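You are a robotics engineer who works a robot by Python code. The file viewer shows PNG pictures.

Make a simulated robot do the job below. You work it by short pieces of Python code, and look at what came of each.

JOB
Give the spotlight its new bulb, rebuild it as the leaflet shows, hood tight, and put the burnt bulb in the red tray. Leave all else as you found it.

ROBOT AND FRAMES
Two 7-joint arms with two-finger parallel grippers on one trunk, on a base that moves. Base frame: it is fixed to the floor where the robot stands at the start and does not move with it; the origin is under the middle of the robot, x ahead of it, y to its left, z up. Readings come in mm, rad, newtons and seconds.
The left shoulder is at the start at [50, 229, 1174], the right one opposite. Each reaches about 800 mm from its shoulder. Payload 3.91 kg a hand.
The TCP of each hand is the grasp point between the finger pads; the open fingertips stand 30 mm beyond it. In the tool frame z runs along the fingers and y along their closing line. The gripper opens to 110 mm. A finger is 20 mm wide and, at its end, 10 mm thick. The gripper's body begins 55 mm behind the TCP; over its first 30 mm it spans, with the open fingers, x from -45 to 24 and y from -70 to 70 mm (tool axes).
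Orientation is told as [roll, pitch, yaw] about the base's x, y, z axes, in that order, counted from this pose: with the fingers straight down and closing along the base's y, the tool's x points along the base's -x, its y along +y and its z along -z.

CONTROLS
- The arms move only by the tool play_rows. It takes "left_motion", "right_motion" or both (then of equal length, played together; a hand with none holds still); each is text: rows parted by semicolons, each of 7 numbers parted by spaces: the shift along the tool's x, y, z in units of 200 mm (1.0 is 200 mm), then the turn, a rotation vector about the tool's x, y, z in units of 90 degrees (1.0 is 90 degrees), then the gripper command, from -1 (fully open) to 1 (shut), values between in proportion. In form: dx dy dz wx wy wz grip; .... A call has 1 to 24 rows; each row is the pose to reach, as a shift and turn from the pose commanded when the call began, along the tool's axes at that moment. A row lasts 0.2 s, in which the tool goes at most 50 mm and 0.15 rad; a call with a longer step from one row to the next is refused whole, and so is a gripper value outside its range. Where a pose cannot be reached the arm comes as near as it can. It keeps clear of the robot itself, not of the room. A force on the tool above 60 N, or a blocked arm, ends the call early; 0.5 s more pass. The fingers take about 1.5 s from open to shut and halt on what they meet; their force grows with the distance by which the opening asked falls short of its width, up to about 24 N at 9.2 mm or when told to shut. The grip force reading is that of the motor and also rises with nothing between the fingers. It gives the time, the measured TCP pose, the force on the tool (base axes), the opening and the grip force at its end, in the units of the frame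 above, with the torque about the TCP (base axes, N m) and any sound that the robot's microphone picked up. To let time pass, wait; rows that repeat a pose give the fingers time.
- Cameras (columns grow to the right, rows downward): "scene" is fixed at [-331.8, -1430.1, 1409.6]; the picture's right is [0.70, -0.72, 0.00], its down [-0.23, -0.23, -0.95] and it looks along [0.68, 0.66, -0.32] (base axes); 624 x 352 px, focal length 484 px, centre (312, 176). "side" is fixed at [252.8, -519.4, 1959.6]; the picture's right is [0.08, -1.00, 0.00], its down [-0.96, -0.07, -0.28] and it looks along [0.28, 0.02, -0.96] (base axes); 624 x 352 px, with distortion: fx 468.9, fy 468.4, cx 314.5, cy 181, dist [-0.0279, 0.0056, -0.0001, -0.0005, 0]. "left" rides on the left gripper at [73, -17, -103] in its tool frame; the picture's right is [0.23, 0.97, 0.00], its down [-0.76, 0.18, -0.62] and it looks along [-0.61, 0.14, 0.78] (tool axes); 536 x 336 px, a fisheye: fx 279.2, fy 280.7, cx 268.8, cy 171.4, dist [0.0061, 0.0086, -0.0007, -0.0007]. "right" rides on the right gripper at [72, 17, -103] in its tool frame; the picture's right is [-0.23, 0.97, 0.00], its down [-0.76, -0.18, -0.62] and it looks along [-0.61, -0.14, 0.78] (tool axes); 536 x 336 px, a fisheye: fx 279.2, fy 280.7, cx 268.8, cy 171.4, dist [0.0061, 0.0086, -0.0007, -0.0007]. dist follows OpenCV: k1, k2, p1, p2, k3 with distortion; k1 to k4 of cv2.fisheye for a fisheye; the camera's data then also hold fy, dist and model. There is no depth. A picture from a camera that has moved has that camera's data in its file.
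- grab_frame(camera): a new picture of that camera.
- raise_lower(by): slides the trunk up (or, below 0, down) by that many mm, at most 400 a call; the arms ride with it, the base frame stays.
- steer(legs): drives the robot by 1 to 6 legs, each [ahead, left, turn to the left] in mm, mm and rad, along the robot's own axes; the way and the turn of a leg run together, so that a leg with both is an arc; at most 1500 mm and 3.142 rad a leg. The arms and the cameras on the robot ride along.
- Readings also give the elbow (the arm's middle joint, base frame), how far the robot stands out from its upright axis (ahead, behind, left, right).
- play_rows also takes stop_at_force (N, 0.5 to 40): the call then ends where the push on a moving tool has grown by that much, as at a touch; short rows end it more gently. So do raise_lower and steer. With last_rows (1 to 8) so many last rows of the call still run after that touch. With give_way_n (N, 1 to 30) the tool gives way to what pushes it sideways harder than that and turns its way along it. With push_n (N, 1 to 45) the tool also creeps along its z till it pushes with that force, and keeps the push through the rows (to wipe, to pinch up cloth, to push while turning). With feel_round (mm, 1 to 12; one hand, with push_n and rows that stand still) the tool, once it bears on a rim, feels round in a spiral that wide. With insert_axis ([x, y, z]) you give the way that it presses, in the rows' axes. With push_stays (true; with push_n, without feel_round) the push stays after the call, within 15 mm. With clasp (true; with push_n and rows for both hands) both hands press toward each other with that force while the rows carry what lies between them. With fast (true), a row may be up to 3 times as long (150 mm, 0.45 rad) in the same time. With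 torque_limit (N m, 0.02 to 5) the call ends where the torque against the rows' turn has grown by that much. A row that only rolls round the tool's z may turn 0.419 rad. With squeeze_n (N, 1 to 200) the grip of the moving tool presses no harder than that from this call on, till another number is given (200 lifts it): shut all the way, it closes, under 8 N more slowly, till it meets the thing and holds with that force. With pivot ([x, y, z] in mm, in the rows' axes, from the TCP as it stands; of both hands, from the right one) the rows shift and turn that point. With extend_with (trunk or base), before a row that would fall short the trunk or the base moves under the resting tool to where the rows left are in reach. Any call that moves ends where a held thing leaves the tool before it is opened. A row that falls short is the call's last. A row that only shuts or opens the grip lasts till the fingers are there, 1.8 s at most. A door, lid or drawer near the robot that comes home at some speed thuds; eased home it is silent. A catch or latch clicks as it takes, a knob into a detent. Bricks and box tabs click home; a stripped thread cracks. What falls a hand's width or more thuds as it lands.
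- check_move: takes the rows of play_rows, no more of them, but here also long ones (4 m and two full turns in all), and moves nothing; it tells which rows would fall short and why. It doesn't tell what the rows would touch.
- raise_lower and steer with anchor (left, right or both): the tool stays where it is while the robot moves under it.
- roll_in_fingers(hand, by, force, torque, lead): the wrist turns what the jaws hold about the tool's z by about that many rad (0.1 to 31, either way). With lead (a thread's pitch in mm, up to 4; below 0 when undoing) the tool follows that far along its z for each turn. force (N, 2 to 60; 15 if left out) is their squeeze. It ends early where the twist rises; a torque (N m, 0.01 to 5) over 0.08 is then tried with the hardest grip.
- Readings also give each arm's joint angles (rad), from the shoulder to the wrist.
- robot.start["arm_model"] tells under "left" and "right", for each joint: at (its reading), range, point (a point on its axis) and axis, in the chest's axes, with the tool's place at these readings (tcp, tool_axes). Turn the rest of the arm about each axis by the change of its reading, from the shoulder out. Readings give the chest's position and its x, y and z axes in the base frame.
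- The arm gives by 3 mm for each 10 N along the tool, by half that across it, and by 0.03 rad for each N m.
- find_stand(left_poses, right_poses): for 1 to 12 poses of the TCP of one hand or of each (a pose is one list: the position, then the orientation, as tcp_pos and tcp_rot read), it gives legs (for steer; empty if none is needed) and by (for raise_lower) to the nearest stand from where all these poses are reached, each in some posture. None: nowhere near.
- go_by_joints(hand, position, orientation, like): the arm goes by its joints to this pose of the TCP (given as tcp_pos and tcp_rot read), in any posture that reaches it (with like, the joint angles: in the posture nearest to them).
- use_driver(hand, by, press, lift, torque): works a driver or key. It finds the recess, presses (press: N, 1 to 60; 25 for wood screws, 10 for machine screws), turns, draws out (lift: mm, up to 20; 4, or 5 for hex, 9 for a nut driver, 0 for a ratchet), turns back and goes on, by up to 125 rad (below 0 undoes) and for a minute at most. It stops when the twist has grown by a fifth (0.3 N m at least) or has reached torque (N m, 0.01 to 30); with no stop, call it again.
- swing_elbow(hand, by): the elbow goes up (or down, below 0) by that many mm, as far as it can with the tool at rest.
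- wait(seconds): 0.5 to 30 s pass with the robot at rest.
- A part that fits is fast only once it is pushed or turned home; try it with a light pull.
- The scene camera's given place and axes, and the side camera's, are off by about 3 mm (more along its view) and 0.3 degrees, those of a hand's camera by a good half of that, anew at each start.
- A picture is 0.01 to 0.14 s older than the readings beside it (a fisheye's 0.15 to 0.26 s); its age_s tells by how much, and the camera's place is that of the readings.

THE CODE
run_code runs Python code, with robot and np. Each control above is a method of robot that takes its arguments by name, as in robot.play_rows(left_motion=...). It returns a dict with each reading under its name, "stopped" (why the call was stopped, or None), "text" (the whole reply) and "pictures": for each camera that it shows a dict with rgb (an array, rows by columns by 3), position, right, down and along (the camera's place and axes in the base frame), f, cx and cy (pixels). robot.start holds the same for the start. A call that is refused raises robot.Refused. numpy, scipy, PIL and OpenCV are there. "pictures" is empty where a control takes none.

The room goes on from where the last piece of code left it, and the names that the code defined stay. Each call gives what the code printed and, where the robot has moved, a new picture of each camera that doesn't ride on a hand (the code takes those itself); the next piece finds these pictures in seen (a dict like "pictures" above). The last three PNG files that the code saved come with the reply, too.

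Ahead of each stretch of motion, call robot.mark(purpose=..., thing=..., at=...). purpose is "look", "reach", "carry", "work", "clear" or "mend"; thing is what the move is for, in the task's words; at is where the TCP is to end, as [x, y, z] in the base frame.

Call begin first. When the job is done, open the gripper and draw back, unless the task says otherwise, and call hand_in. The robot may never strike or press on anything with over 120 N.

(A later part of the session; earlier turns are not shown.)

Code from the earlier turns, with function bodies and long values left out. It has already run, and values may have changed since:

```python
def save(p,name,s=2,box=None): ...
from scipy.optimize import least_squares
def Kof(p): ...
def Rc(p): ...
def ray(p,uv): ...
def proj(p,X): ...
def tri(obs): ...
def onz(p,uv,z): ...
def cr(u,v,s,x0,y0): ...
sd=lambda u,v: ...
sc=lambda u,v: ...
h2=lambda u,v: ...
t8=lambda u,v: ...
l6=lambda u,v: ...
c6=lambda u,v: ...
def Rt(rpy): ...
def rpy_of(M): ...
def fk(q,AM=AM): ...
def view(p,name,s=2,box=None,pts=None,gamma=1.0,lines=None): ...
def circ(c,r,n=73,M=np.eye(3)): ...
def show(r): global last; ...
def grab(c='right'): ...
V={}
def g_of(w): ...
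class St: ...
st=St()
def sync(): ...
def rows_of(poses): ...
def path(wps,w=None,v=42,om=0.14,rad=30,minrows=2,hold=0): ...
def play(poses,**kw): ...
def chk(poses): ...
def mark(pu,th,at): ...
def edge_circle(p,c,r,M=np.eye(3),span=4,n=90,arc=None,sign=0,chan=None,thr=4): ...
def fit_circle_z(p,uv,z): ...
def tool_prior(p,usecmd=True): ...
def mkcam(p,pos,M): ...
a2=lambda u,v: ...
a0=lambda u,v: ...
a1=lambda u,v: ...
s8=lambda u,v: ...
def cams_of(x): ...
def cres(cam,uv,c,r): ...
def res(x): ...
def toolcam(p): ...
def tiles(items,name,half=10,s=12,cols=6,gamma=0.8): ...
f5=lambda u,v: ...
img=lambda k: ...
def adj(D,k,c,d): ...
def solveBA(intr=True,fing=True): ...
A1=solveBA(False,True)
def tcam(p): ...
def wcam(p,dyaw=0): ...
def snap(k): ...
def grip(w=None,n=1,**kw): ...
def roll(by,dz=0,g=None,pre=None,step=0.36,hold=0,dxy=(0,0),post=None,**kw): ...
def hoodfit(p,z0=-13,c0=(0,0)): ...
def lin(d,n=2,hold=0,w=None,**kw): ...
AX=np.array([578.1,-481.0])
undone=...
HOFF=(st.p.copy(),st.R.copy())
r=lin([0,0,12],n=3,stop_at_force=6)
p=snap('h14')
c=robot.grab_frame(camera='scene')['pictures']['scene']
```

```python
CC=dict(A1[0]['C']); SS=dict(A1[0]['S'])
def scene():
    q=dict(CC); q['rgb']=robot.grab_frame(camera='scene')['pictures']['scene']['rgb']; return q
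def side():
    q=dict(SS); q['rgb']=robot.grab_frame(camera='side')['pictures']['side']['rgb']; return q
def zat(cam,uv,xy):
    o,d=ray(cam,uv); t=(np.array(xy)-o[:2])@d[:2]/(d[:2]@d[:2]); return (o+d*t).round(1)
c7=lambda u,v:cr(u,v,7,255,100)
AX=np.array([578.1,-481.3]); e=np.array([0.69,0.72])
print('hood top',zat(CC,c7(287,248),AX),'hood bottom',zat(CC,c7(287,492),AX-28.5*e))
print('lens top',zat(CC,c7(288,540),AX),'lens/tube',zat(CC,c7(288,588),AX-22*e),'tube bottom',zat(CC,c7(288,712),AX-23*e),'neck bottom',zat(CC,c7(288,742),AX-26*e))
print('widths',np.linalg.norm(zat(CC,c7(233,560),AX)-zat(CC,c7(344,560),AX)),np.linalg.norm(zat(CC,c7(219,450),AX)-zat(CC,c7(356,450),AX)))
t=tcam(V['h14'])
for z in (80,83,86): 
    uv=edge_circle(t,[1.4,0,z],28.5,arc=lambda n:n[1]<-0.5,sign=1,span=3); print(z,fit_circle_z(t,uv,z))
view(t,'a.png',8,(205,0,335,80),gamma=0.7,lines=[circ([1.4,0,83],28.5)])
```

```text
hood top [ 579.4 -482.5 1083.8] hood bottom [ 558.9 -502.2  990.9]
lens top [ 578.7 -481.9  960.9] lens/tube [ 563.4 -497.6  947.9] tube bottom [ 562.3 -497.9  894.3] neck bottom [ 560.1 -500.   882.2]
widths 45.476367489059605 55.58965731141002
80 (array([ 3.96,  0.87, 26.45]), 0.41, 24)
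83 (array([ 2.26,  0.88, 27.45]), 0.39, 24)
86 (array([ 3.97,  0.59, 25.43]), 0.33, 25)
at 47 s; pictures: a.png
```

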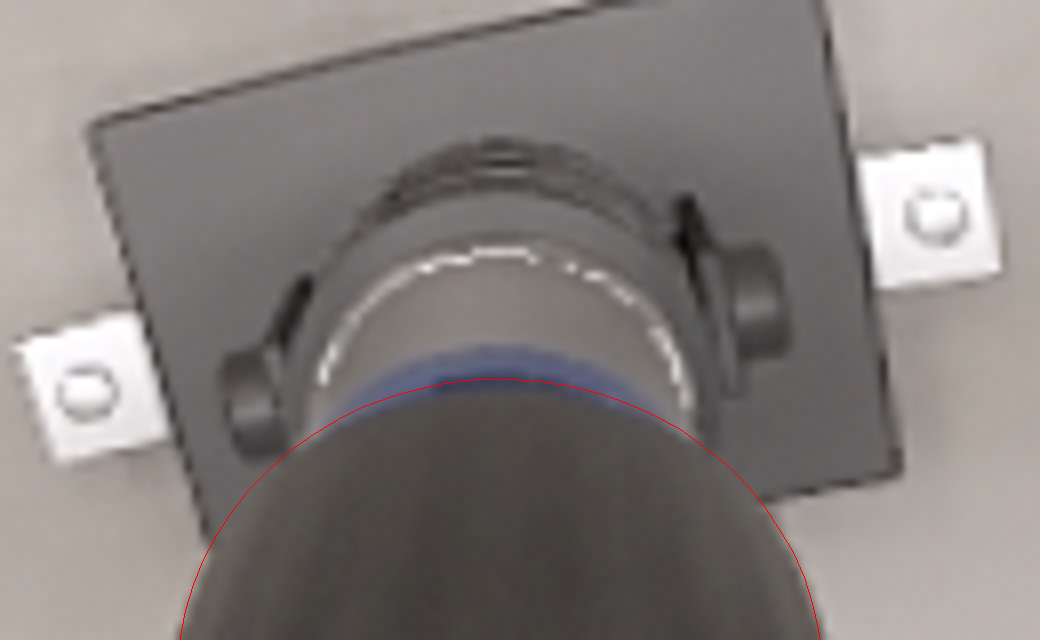

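```python
HP=np.array([575.,-660.])
ps=path([([576,-600,1068],[0,0,-0.5]),([*HP,985],[0,0,-0.9]),([*HP,892],[0,0,-1.2])],rad=50,v=38)
chk(ps)
mark('carry','spotlight hood',[*HP,881])
play(ps)
r=lin([0,0,-20],n=8,stop_at_force=3)
p=snap('h15'); print(hoodfit(p),st.p); view(p,'a.png',2,gamma=0.7)
```

```text
10 rows: every row is in reach
time: 49.6 | tcp_pos: [575.2, -660.9, 891.6] | tcp_rot: [-0.003, 0.002, -1.2] | ft_force: [1.0, 0.0, -1.2] | ft_torque: [0.0, -0.02, 0.04] | gripper_width: 57.1 | grip_force: 23.6 | joint angles: [0.581, 1.909, -1.302, 1.456, -1.131, 0.958, -2.143] | stopped: None
   >> right joints allow a turn about the tool's z of: [6.283, -0.873]
time: 51.3 | tcp_pos: [575.3, -660.0, 880.7] | tcp_rot: [-0.005, 0.001, -1.197] | ft_force: [0.5, -0.3, 0.5] | ft_torque: [0.0, 0.03, 0.0] | gripper_width: 57.1 | grip_force: 24.6 | joint angles: [0.576, 1.892, -1.318, 1.447, -1.133, 0.935, -2.145] | stopped: stopped in row 6 (right hand): the force on the tool changed by as much as was asked; the commanded pose now lies on the row's line, as far along as the tool got
   >> right joints allow a turn about the tool's z of: [6.283, -0.873]
   >> stopped in row 6 (right hand): the force on the tool changed by as much as was asked; the commanded pose now lies on the row's line, as far along as the tool got
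(array([  1.29,   0.07, -12.53]), 0.23, 62) [ 575.3 -660.   880.7]
at 51 s; pictures: scene, side, a.png
```

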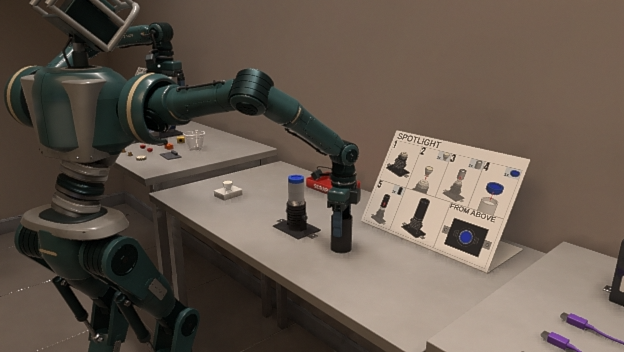

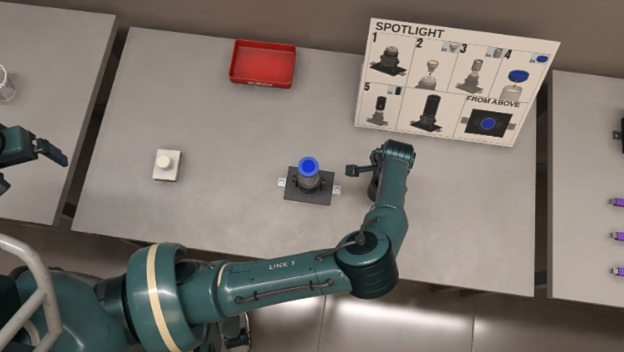

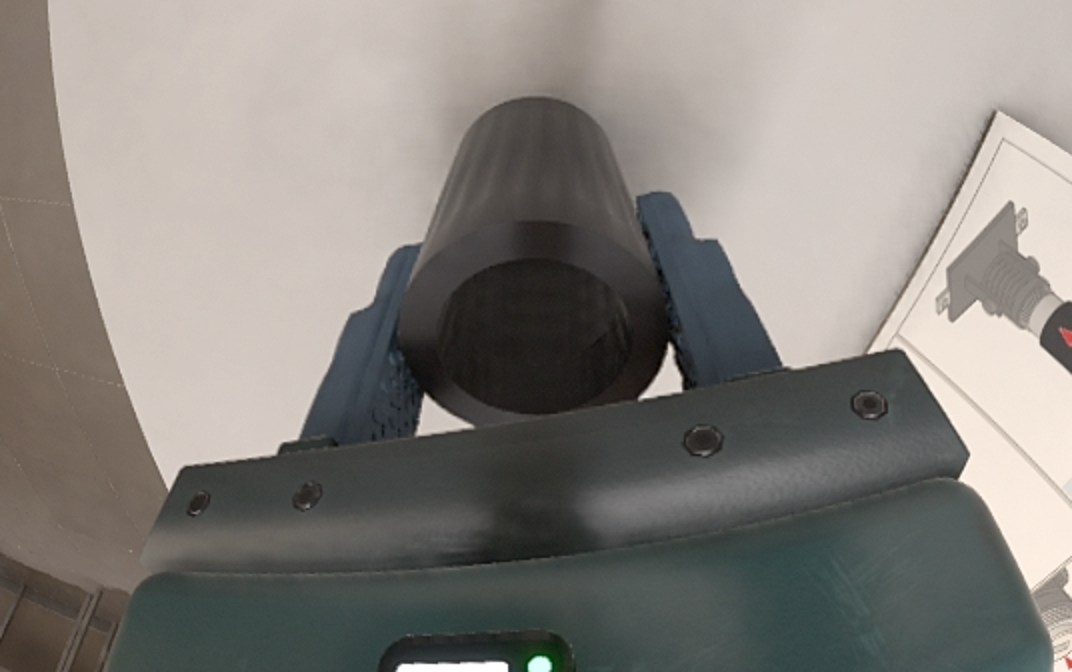

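```python
def fixst(xy,rpy):
    st.p=np.array([xy[0],xy[1],last['right_tcp_pos'][2]]); st.R=Rt(rpy)
fixst(HP,[0,0,-1.2]); HPARK=(st.p.copy(),st.R.copy())
s_=side(); view(s_,'c.png',12,(270,145,350,210),gamma=0.7); V['S_lens']=s_; V['C_lens']=scene()
mark('clear','spotlight hood',[*HP,945])
grip(72)
YW=-2.35
mark('reach','blue lens',[*AX,1003])
ps=path([([*HP,950],None),([576,-630,1018],[0,0,-1.55]),([578,-510,1020],[0,0,-2.2]),([*AX,1003],[0,0,YW])],rad=25,v=38,hold=1)
play(ps)
p=snap('l0'); view(p,'a.png',2,gamma=0.7); view(tcam(p),'b.png',7,(195,10,345,170),gamma=0.7,lines=[circ([0,0,41],23)])
```

```text
time: 51.9 | tcp_pos: [575.3, -660.0, 880.7] | tcp_rot: [-0.005, 0.001, -1.197] | ft_force: [-0.5, -0.8, -0.3] | ft_torque: [0.01, 0.03, -0.01] | gripper_width: 72.4 | grip_force: 0.1 | joint angles: [0.576, 1.892, -1.318, 1.449, -1.133, 0.934, -2.145] | stopped: None
   >> right joints allow a turn about the tool's z of: [6.283, -0.873]
time: 55.0 | tcp_pos: [577.1, -482.6, 1004.3] | tcp_rot: [0.002, 0.004, -2.35] | ft_force: [0.1, 0.6, 0.7] | ft_torque: [0.01, 0.02, 0.01] | gripper_width: 72.4 | grip_force: 0.2 | joint angles: [0.246, 2.239, -0.735, 2.026, -1.073, 0.972, -0.475] | stopped: None
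   >> right joints allow a turn about the tool's z of: [3.84, -2.618]
at 55 s; pictures: scene, side, c.png, a.png, b.png
```

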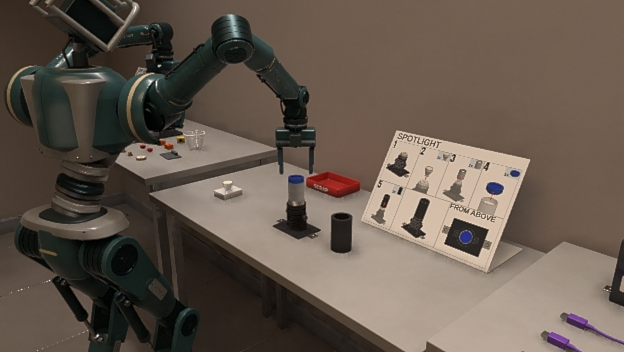

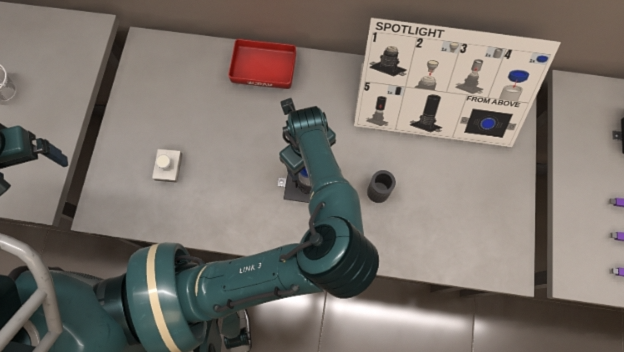

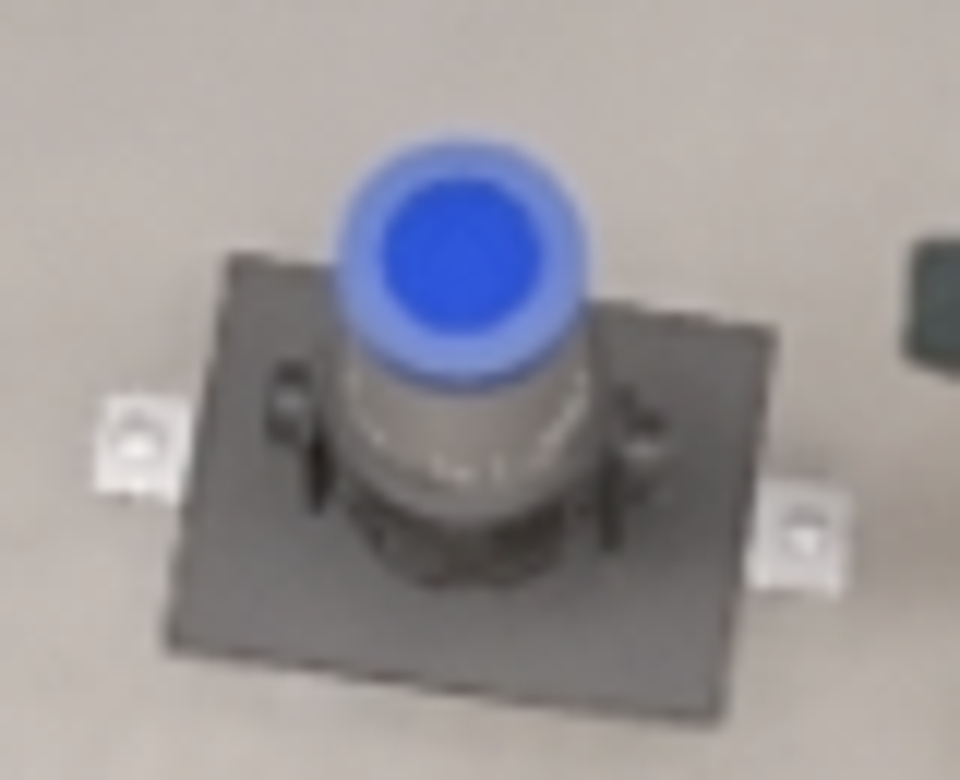

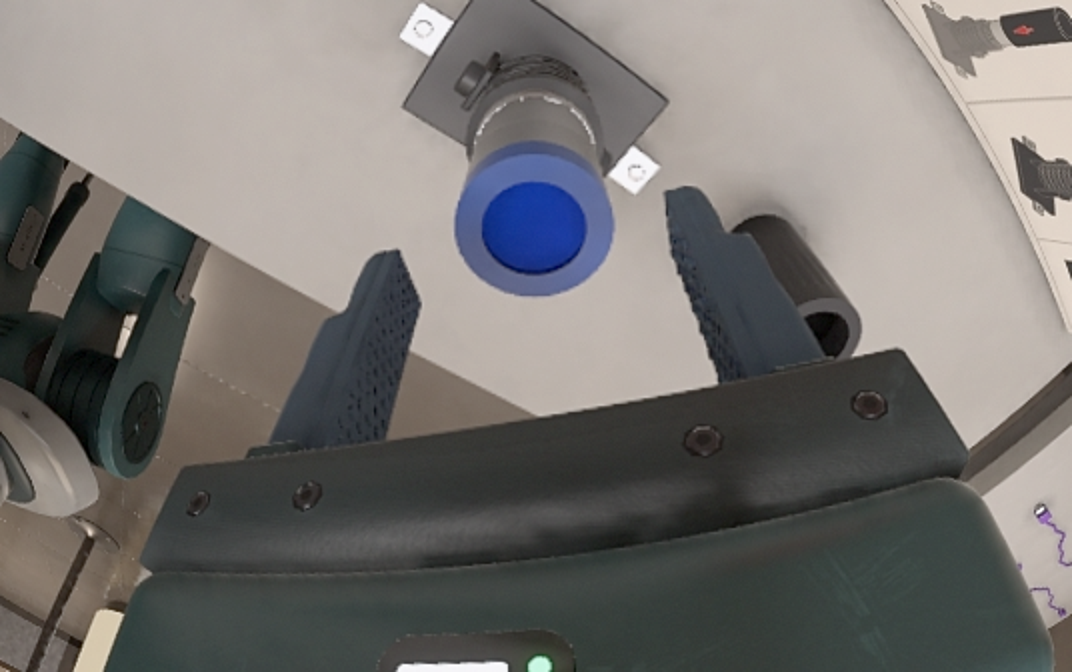

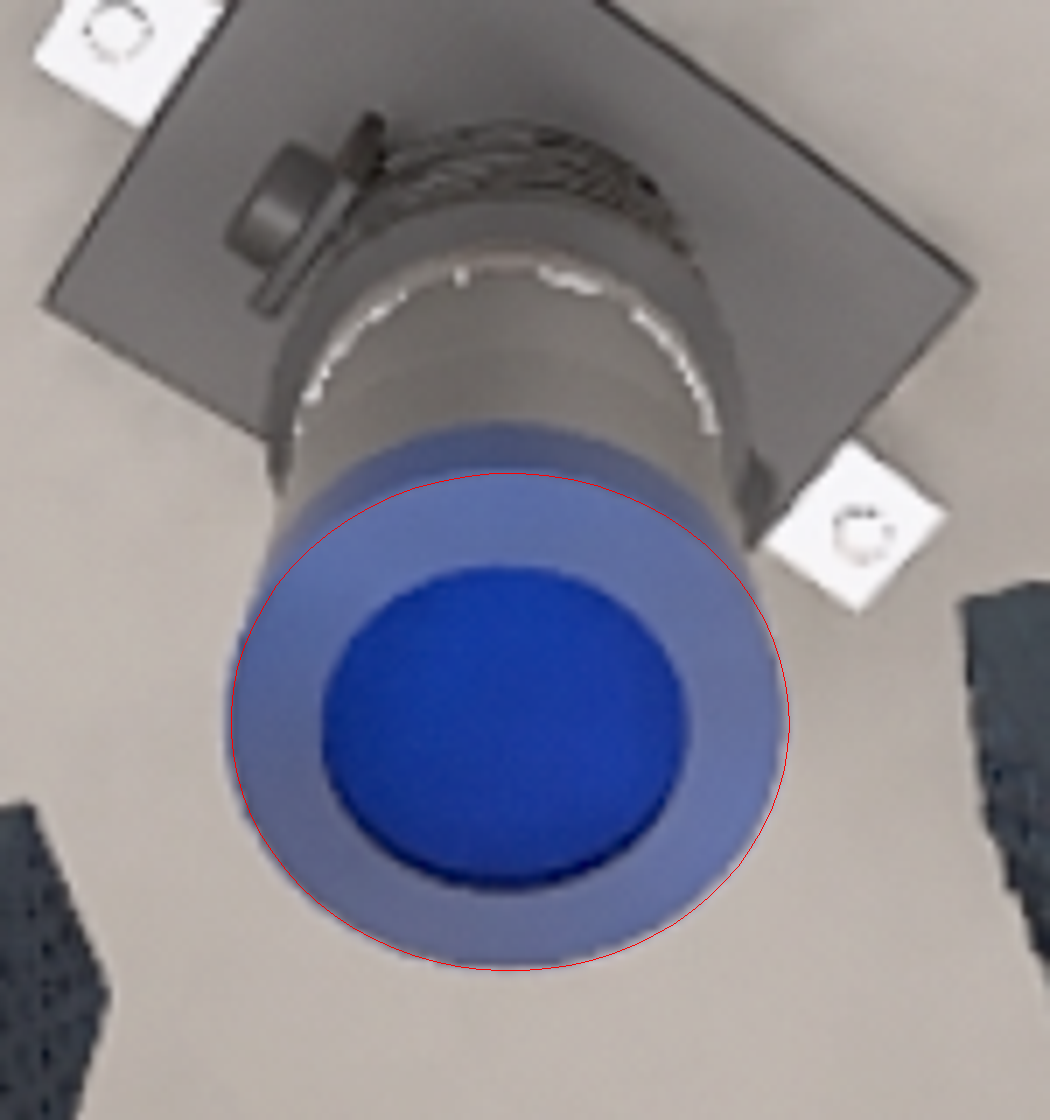

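```python
def cfit(p,c0,r,free='xyz',span=4,arc=None,sign=0,chan=None,thr=3,its=3,cam=None):
    t=tcam(p) if cam is None else cam; a=np.array([*c0,r],float); idx=['xyzr'.index(k) for k in free]
    for it in range(its):
        uv=edge_circle(t,a[:3],a[3],sign=sign,span=span if it==0 else min(span,2.5),chan=chan,thr=thr,arc=arc)
        def f(v):
            b=a.copy(); b[idx]=v; return cres(t,uv,b[:3],b[3])
        s=least_squares(f,a[idx],loss='soft_l1',f_scale=0.3); a[idx]=s.x
    return a.round(2),round(float(np.median(abs(s.fun))),2),len(uv)
p=V['l0']
o=cfit(p,[0,0,41],23,arc=lambda n:n[1]>-0.2,sign=1); print('outer',o)
print('inner',cfit(p,o[0][:3],15,free='xyr',sign=1,chan=[.5,.5,0]))
print('bottom',cfit(p,[*o[0][:2],54],23,free='z',arc=lambda n:n[1]<-0.7,sign=1,chan=[1,0,-1]))
print('neck top',cfit(p,[*o[0][:2],108],23.5,free='z',arc=lambda n:n[1]<-0.5,sign=1,span=3))
c=scene(); view(c,'a.png',12,(268,155,325,215),gamma=0.7,lines=[circ([*AX,z],23) for z in (963,949,895)])
```

```text
outer (array([ 0.5 , -0.4 , 40.63, 23.  ]), 0.2, 52)
inner (array([ 0.47, -0.39, 40.63, 15.09]), 0.11, 90)
bottom (array([ 0.5 , -0.4 , 52.33, 23.  ]), 0.11, 23)
neck top (array([  0.5 ,  -0.4 , 101.05,  23.5 ]), 0.48, 30)
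at 55 s; pictures: a.png
```

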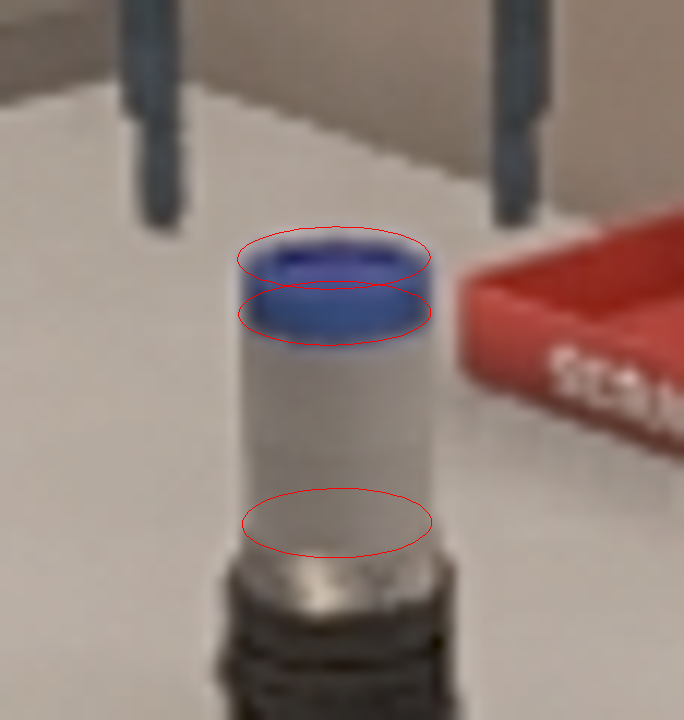

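```python
def tmove(d): return st.p+st.R@np.array(d,float)
tg=tmove([0.2,-0.4,19.8])
mark('reach','blue lens',tg)
play(path([(tg,None)],w=58,v=12))
p=snap('l1'); print(cfit(p,[0.3,0,20.8],15.09,sign=1,chan=[.5,.5,0]))
grip(squeeze_n=12)
p=snap('l2'); print(cfit(p,[0.3,0,20.8],15.09,sign=1,chan=[.5,.5,0])); LGRIP=(st.p.copy(),st.R.copy())
mark('carry','blue lens',st.p+[0,0,25])
r=lin([0,0,25],n=5,stop_at_force=8)
p=snap('l3'); print(cfit(p,[0.3,0,20.8],15.09,sign=1,chan=[.5,.5,0]))
view(p,'a.png',2,gamma=0.7); c=scene(); V['C_l3']=c; view(c,'b.png',12,(268,150,325,215),gamma=0.7)
```

```text
time: 55.9 | tcp_pos: [577.2, -482.6, 985.4] | tcp_rot: [0.0, 0.003, -2.35] | ft_force: [-0.5, -0.8, 0.2] | ft_torque: [0.02, -0.04, -0.02] | gripper_width: 58.3 | grip_force: 0.0 | joint angles: [0.211, 2.206, -0.749, 2.032, -1.115, 0.927, -0.449] | stopped: None
   >> right joints allow a turn about the tool's z of: [3.84, -2.618]
(array([-0.95, -0.14, 24.35, 15.09]), 0.11, 90)
time: 57.1 | tcp_pos: [579.6, -479.2, 985.4] | tcp_rot: [0.0, 0.003, -2.35] | ft_force: [-0.7, 0.2, -0.1] | ft_torque: [0.04, 0.05, 0.02] | gripper_width: 45.5 | grip_force: 11.2 | joint angles: [0.209, 2.206, -0.744, 2.03, -1.117, 0.927, -0.445] | stopped: None
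   >> right joints allow a turn about the tool's z of: [3.84, -2.618]
(array([-0.68,  0.04, 21.65, 15.09]), 0.12, 90)
time: 58.5 | tcp_pos: [578.8, -481.0, 1010.9] | tcp_rot: [0.0, 0.004, -2.35] | ft_force: [-0.2, 0.0, -0.7] | ft_torque: [-0.02, 0.0, -0.01] | gripper_width: 45.5 | grip_force: 11.0 | joint angles: [0.253, 2.244, -0.724, 2.025, -1.065, 0.99, -0.478] | stopped: None
   >> right joints allow a turn about the tool's z of: [3.84, -2.618]
(array([-0.69,  0.04, 21.66, 15.09]), 0.18, 90)
at 59 s; pictures: scene, side, a.png, b.png
```

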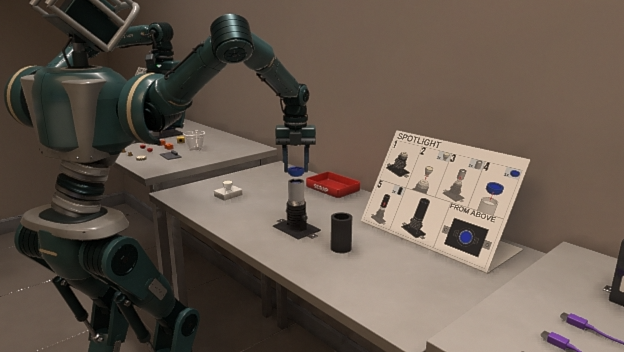

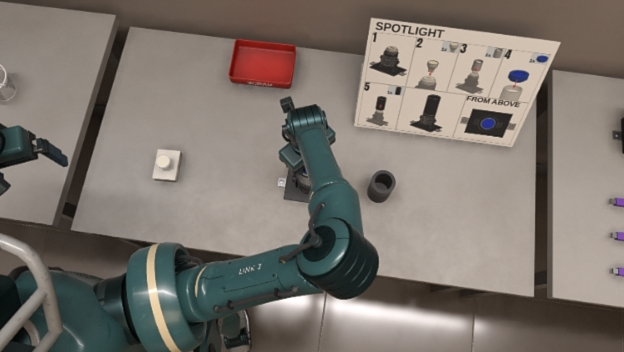

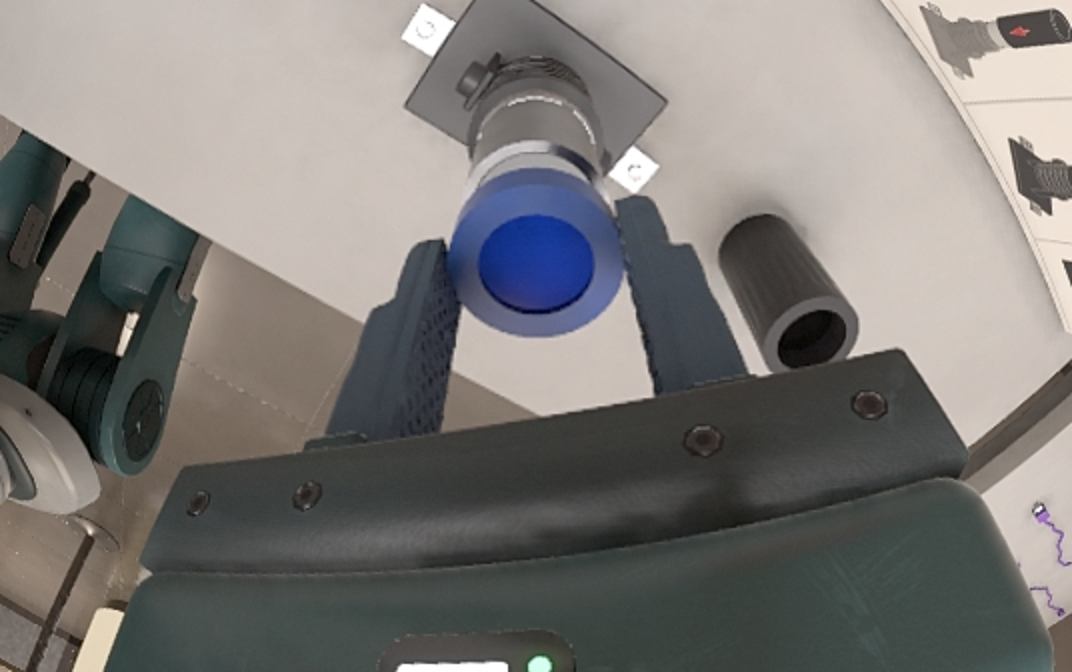

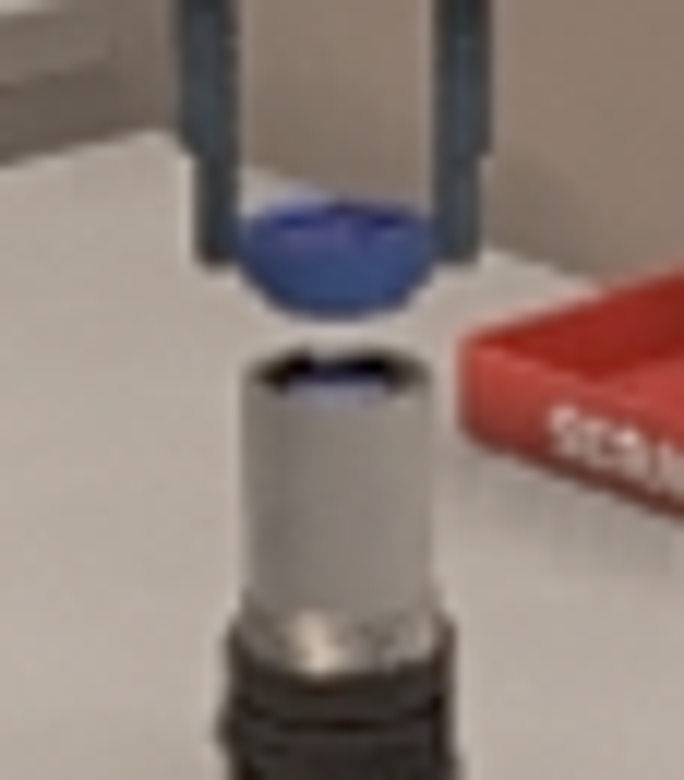

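```python
LP=np.array([680.,-365.])
ps=path([([650,-399,1000],None),([*LP,930],None),([*LP,846],None)],rad=40,v=38)
chk(ps)
mark('carry','blue lens',[*LP,836])
play(ps)
r=lin([0,0,-18],n=9,stop_at_force=2.5)
p=snap('l4'); print(cfit(p,[-0.7,0,21.6],15.09,sign=1,chan=[.5,.5,0])); view(p,'a.png',2,gamma=0.7)
s_=side(); view(s_,'c.png',12,(270,145,350,210),gamma=0.7)
```

```text
9 rows: every row is in reach
time: 60.7 | tcp_pos: [682.0, -365.3, 848.4] | tcp_rot: [0.0, 0.003, -2.35] | ft_force: [0.4, 0.2, 0.2] | ft_torque: [-0.01, 0.01, 0.0] | gripper_width: 45.5 | grip_force: 10.9 | joint angles: [-0.976, 2.199, 0.187, 1.689, -1.187, 0.702, -0.12] | stopped: None
   >> right joints allow a turn about the tool's z of: [3.491, -2.967]
time: 62.5 | tcp_pos: [679.2, -364.0, 839.6] | tcp_rot: [0.0, 0.003, -2.35] | ft_force: [-0.3, -0.2, 0.7] | ft_torque: [0.03, -0.03, 0.0] | gripper_width: 45.5 | grip_force: 11.6 | joint angles: [-1.011, 2.208, 0.195, 1.677, -1.189, 0.677, -0.115] | stopped: stopped in row 7 (right hand): the force on the tool changed by as much as was asked; the commanded pose now lies on the row's line, as far along as the tool got
   >> right joints allow a turn about the tool's z of: [3.491, -2.967]
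   >> stopped in row 7 (right hand): the force on the tool changed by as much as was asked; the commanded pose now lies on the row's line, as far along as the tool got
(array([-0.77,  0.03, 21.58, 15.09]), 0.12, 90)
at 63 s; pictures: scene, side, a.png, c.png
```

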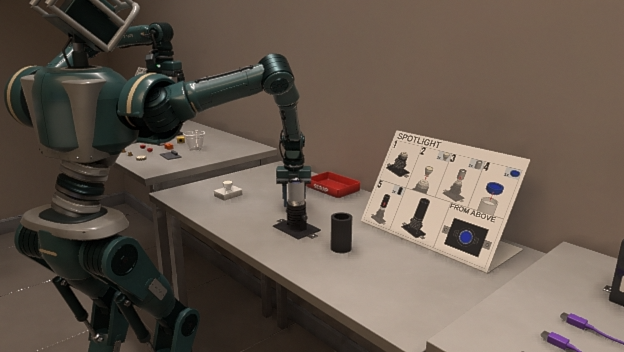

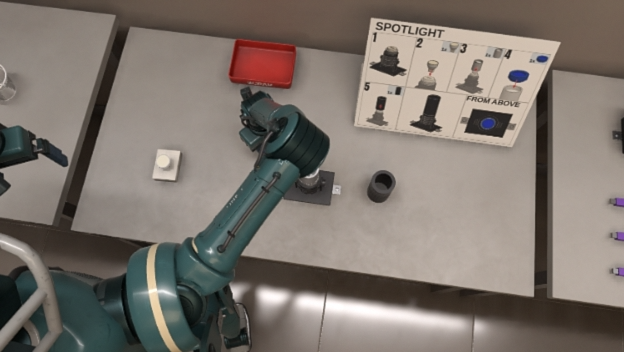

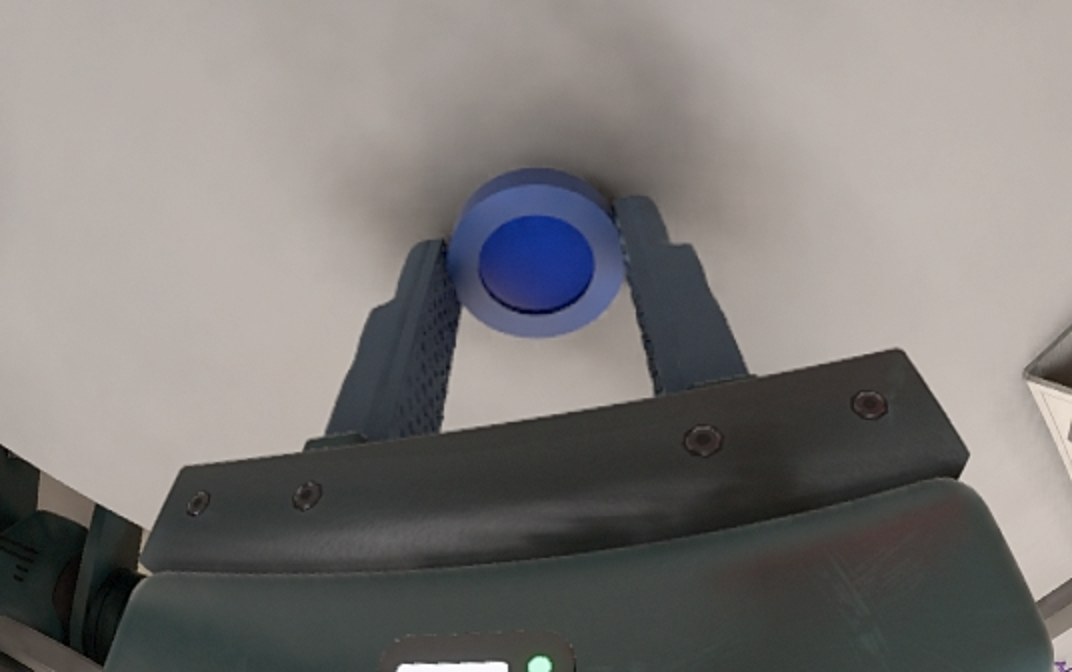

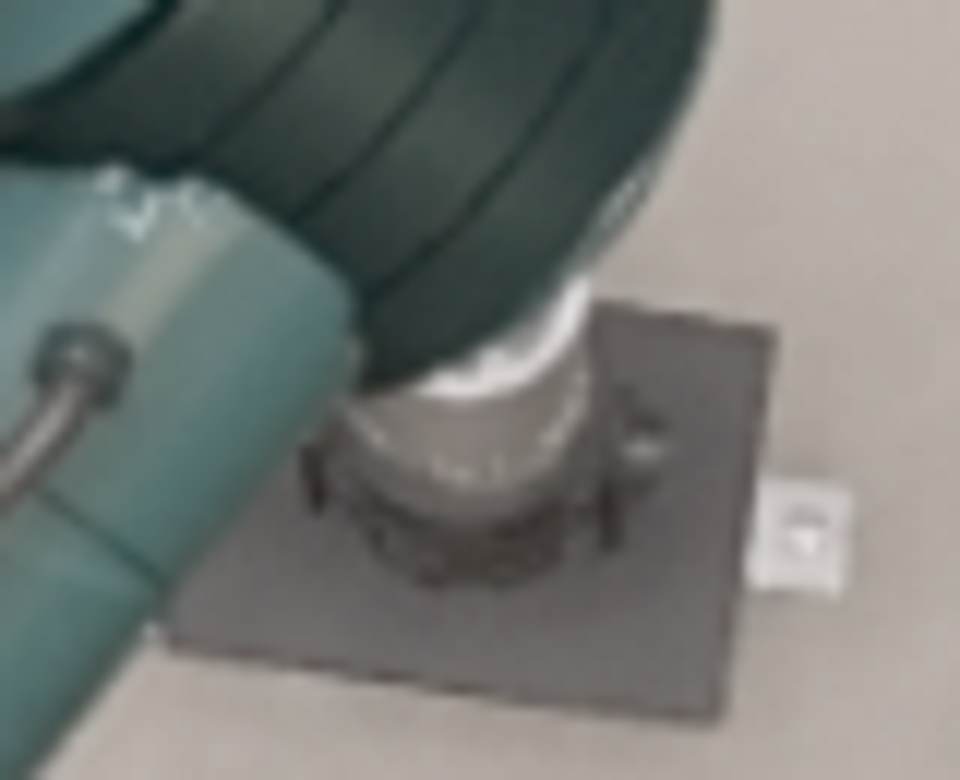

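```python
LGRIP=(LGRIP[0]+[0,0,2.1],LGRIP[1]); HPARK=(HPARK[0]+[0,0,2.1],HPARK[1])
for k in ('l0','l1','l2','l3'): V[k]['cmd']=(V[k]['cmd'][0]+[0,0,2.1],V[k]['cmd'][1])
fixst(LP,[0,0,YW]); st.p[2]=839.0; LPARK=(st.p.copy(),st.R.copy())
mark('clear','blue lens',[*LP,900])
grip(62)
mark('reach','grey tube',[*AX,992])
play(path([([*LP,930],None),([645,-405,1012],None),([*AX,1012],None),([*AX,992],None)],rad=35,v=40,hold=1))
p=snap('t0'); view(p,'a.png',2,gamma=0.7); view(tcam(p),'b.png',7,(195,10,345,170),gamma=0.9,lines=[circ([0,0,39.3],23)])
print(cfit(p,[0,0,39.3],23,arc=lambda n:n[1]>-0.2),tool_prior(p,False)[0])
```

```text
time: 63.3 | tcp_pos: [678.9, -365.6, 838.2] | tcp_rot: [0.0, 0.003, -2.35] | ft_force: [-0.3, 0.3, 0.1] | ft_torque: [-0.01, -0.01, 0.01] | gripper_width: 62.7 | grip_force: 0.1 | joint angles: [-1.007, 2.206, 0.192, 1.681, -1.19, 0.677, -0.115] | stopped: None
   >> right joints allow a turn about the tool's z of: [3.491, -2.967]
time: 65.7 | tcp_pos: [578.8, -481.7, 992.6] | tcp_rot: [0.0, 0.004, -2.35] | ft_force: [0.2, 0.2, 0.1] | ft_torque: [0.02, -0.02, 0.04] | gripper_width: 62.7 | grip_force: 0.1 | joint angles: [0.297, 2.18, -0.761, 2.03, -1.148, 1.0, -0.429] | stopped: None
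   >> right joints allow a turn about the tool's z of: [3.84, -2.618]
(array([-0.56,  0.45, 45.52, 23.  ]), 0.11, 46) [ 578.76117436 -481.6330123   992.57813158]
at 66 s; pictures: scene, side, a.png, b.png
```

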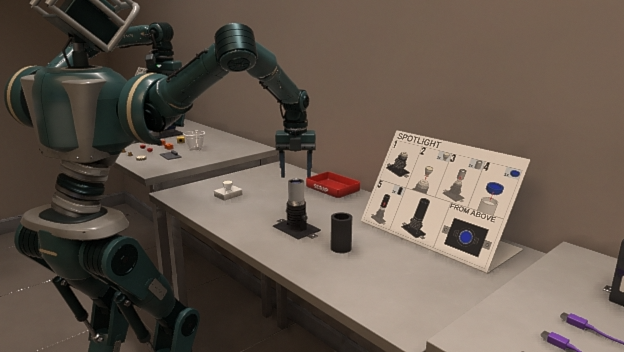

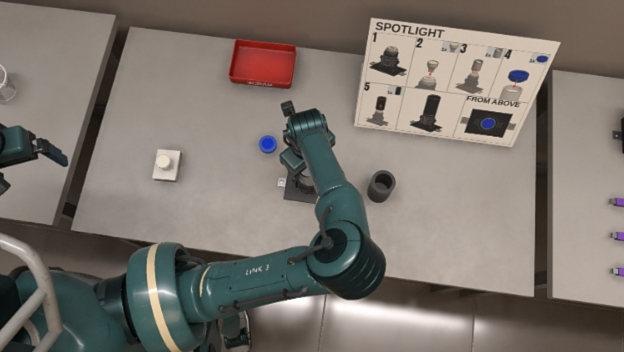

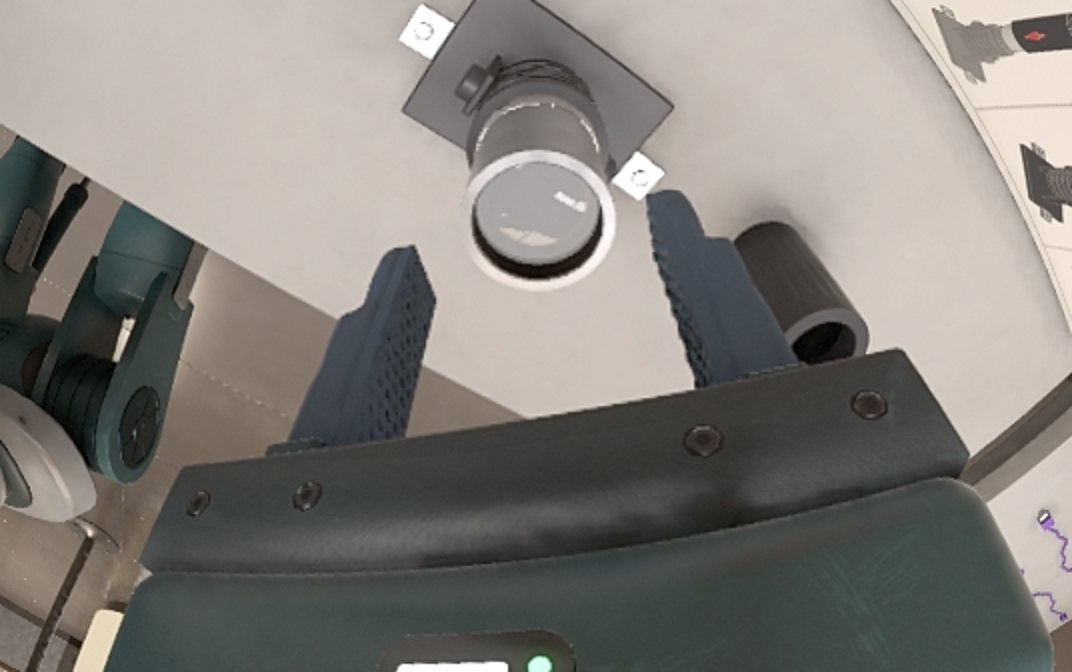

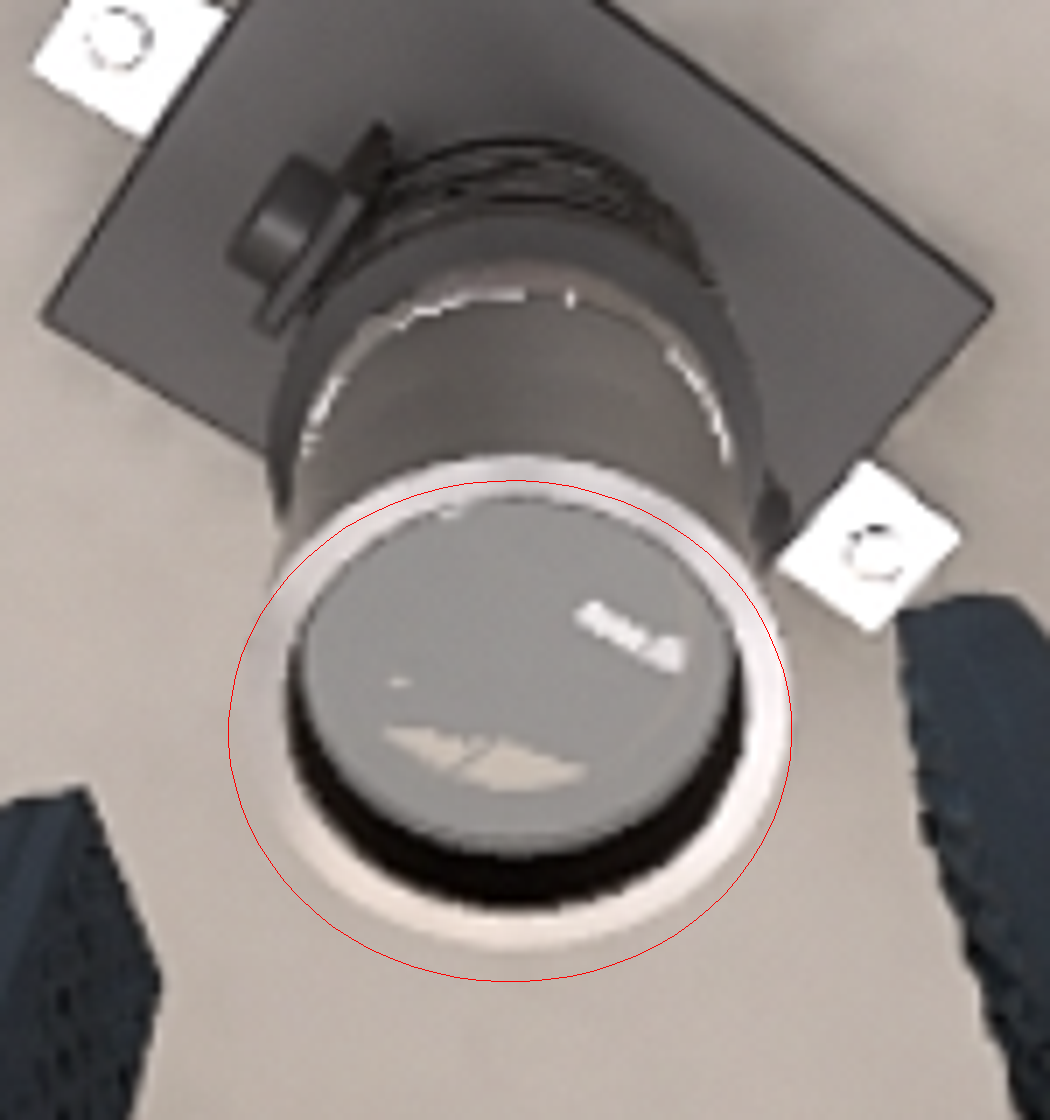

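```python
print(cfit(p,[0,0,41],19,free='xyr',sign=1),cfit(p,[0,0,41],22.5,free='xyr',arc=lambda n:abs(n[1])>0.4 or n[0]>0))
tg=np.array([*(tmove([0.2,0.7,0])[:2]),960])
mark('reach','grey tube',tg)
play(path([(tg,None)],w=58,v=16))
grip(squeeze_n=20)
p=snap('t1'); TGRIP=(st.p.copy(),st.R.copy())
print(cfit(p,[0,0,8],19,sign=1,span=6),tool_prior(p,False)[0],st.p)
view(p,'c.png',2,gamma=0.8)
mark('carry','grey tube',st.p+[0,0,60])
r=lin([0,0,20],n=5,stop_at_force=12)
p=snap('t2'); print(cfit(p,[0,0,8],19,sign=1,span=6))
view(p,'a.png',2,gamma=0.8); c=scene(); view(c,'b.png',12,(268,150,325,215),gamma=0.7)
```

```text
(array([ 1.99,  0.96, 41.  , 19.03]), 0.12, 89) (array([ 1.84,  0.94, 41.  , 22.42]), 0.12, 80)
time: 67.0 | tcp_pos: [579.7, -481.6, 959.3] | tcp_rot: [0.0, 0.004, -2.35] | ft_force: [-0.1, -0.1, 0.2] | ft_torque: [-0.03, 0.0, -0.02] | gripper_width: 58.6 | grip_force: 0.1 | joint angles: [0.243, 2.117, -0.785, 2.023, -1.223, 0.932, -0.391] | stopped: None
   >> right joints allow a turn about the tool's z of: [4.014, -2.618]
time: 67.9 | tcp_pos: [578.4, -481.9, 960.8] | tcp_rot: [-0.002, 0.005, -2.349] | ft_force: [-0.8, 0.1, -0.3] | ft_torque: [0.0, 0.01, 0.0] | gripper_width: 45.5 | grip_force: 18.3 | joint angles: [0.244, 2.119, -0.785, 2.023, -1.22, 0.934, -0.391] | stopped: None
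   >> right joints allow a turn about the tool's z of: [4.014, -2.618]
(array([ 2.79,  0.67,  6.55, 19.  ]), 0.21, 90) [ 578.80060739 -481.74196039  961.12954843] [ 578.73857396 -481.64960448  960.        ]
time: 69.3 | tcp_pos: [578.3, -480.9, 980.1] | tcp_rot: [-0.002, 0.005, -2.348] | ft_force: [0.3, -0.1, -0.8] | ft_torque: [0.01, 0.01, -0.04] | gripper_width: 45.5 | grip_force: 17.8 | joint angles: [0.276, 2.154, -0.768, 2.026, -1.176, 0.977, -0.415] | stopped: None
   >> right joints allow a turn about the tool's z of: [3.84, -2.618]
(array([ 2.82,  0.67,  6.49, 19.  ]), 0.13, 90)
at 69 s; pictures: scene, side, c.png, a.png, b.png
```

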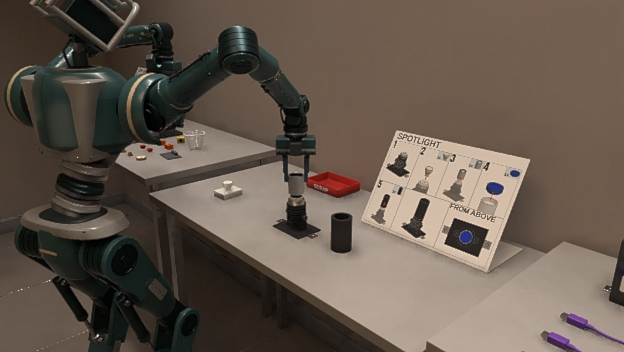

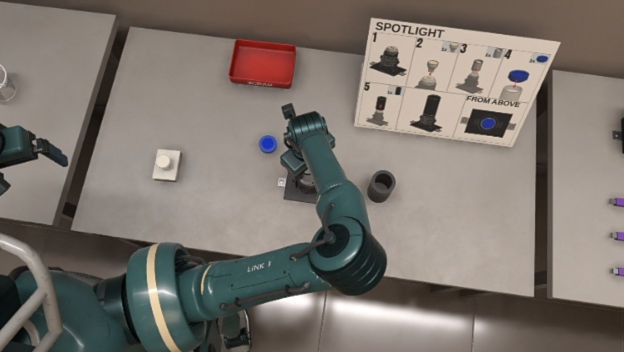

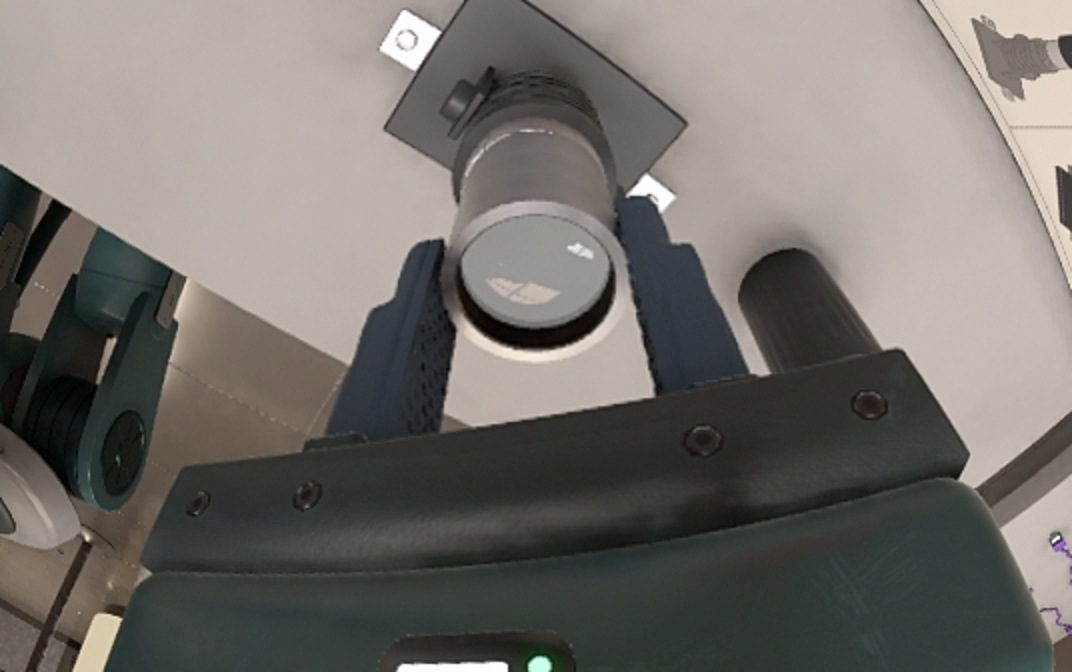

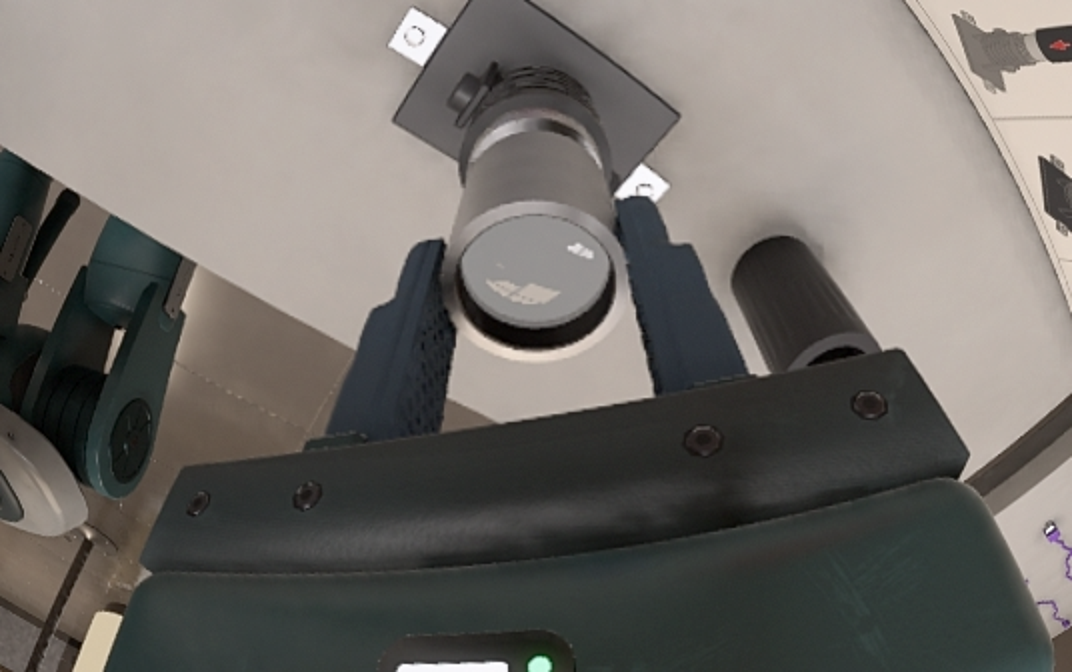

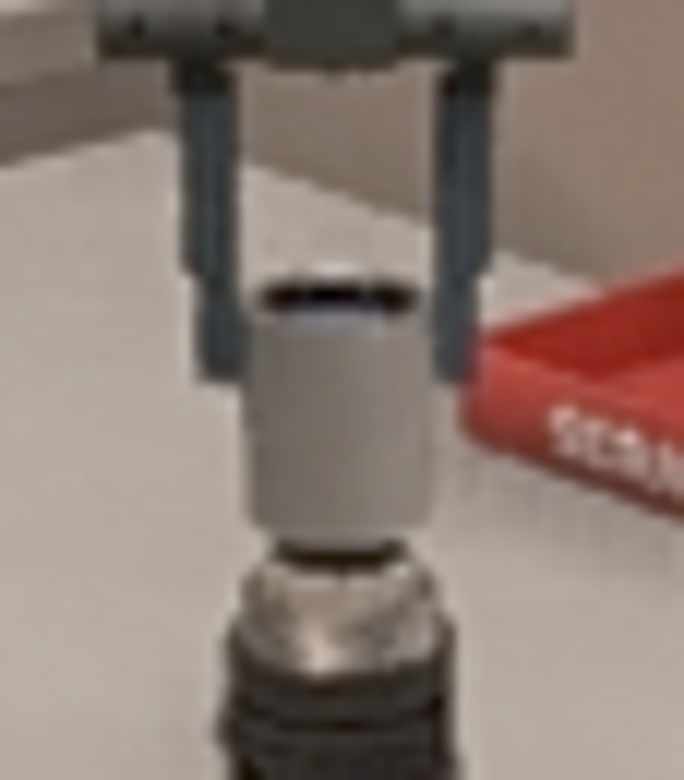

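```python
TP=np.array([600.,-315.])
mark('carry','grey tube',[*TP,866])
r=lin([0,0,42],n=6,stop_at_force=8)
c=scene(); V['C_t3']=c; view(c,'b.png',12,(268,140,325,215),gamma=0.7)
p=snap('t3'); view(p,'a.png',2,gamma=0.8)
```

```text
time: 71.4 | tcp_pos: [578.9, -480.9, 1022.4] | tcp_rot: [-0.002, 0.005, -2.349] | ft_force: [0.1, -0.8, -0.6] | ft_torque: [-0.01, 0.01, -0.01] | gripper_width: 45.5 | grip_force: 17.9 | joint angles: [0.325, 2.225, -0.723, 2.018, -1.082, 1.066, -0.466] | stopped: None
   >> right joints allow a turn about the tool's z of: [3.84, -2.618]
at 71 s; pictures: scene, side, b.png, a.png
```

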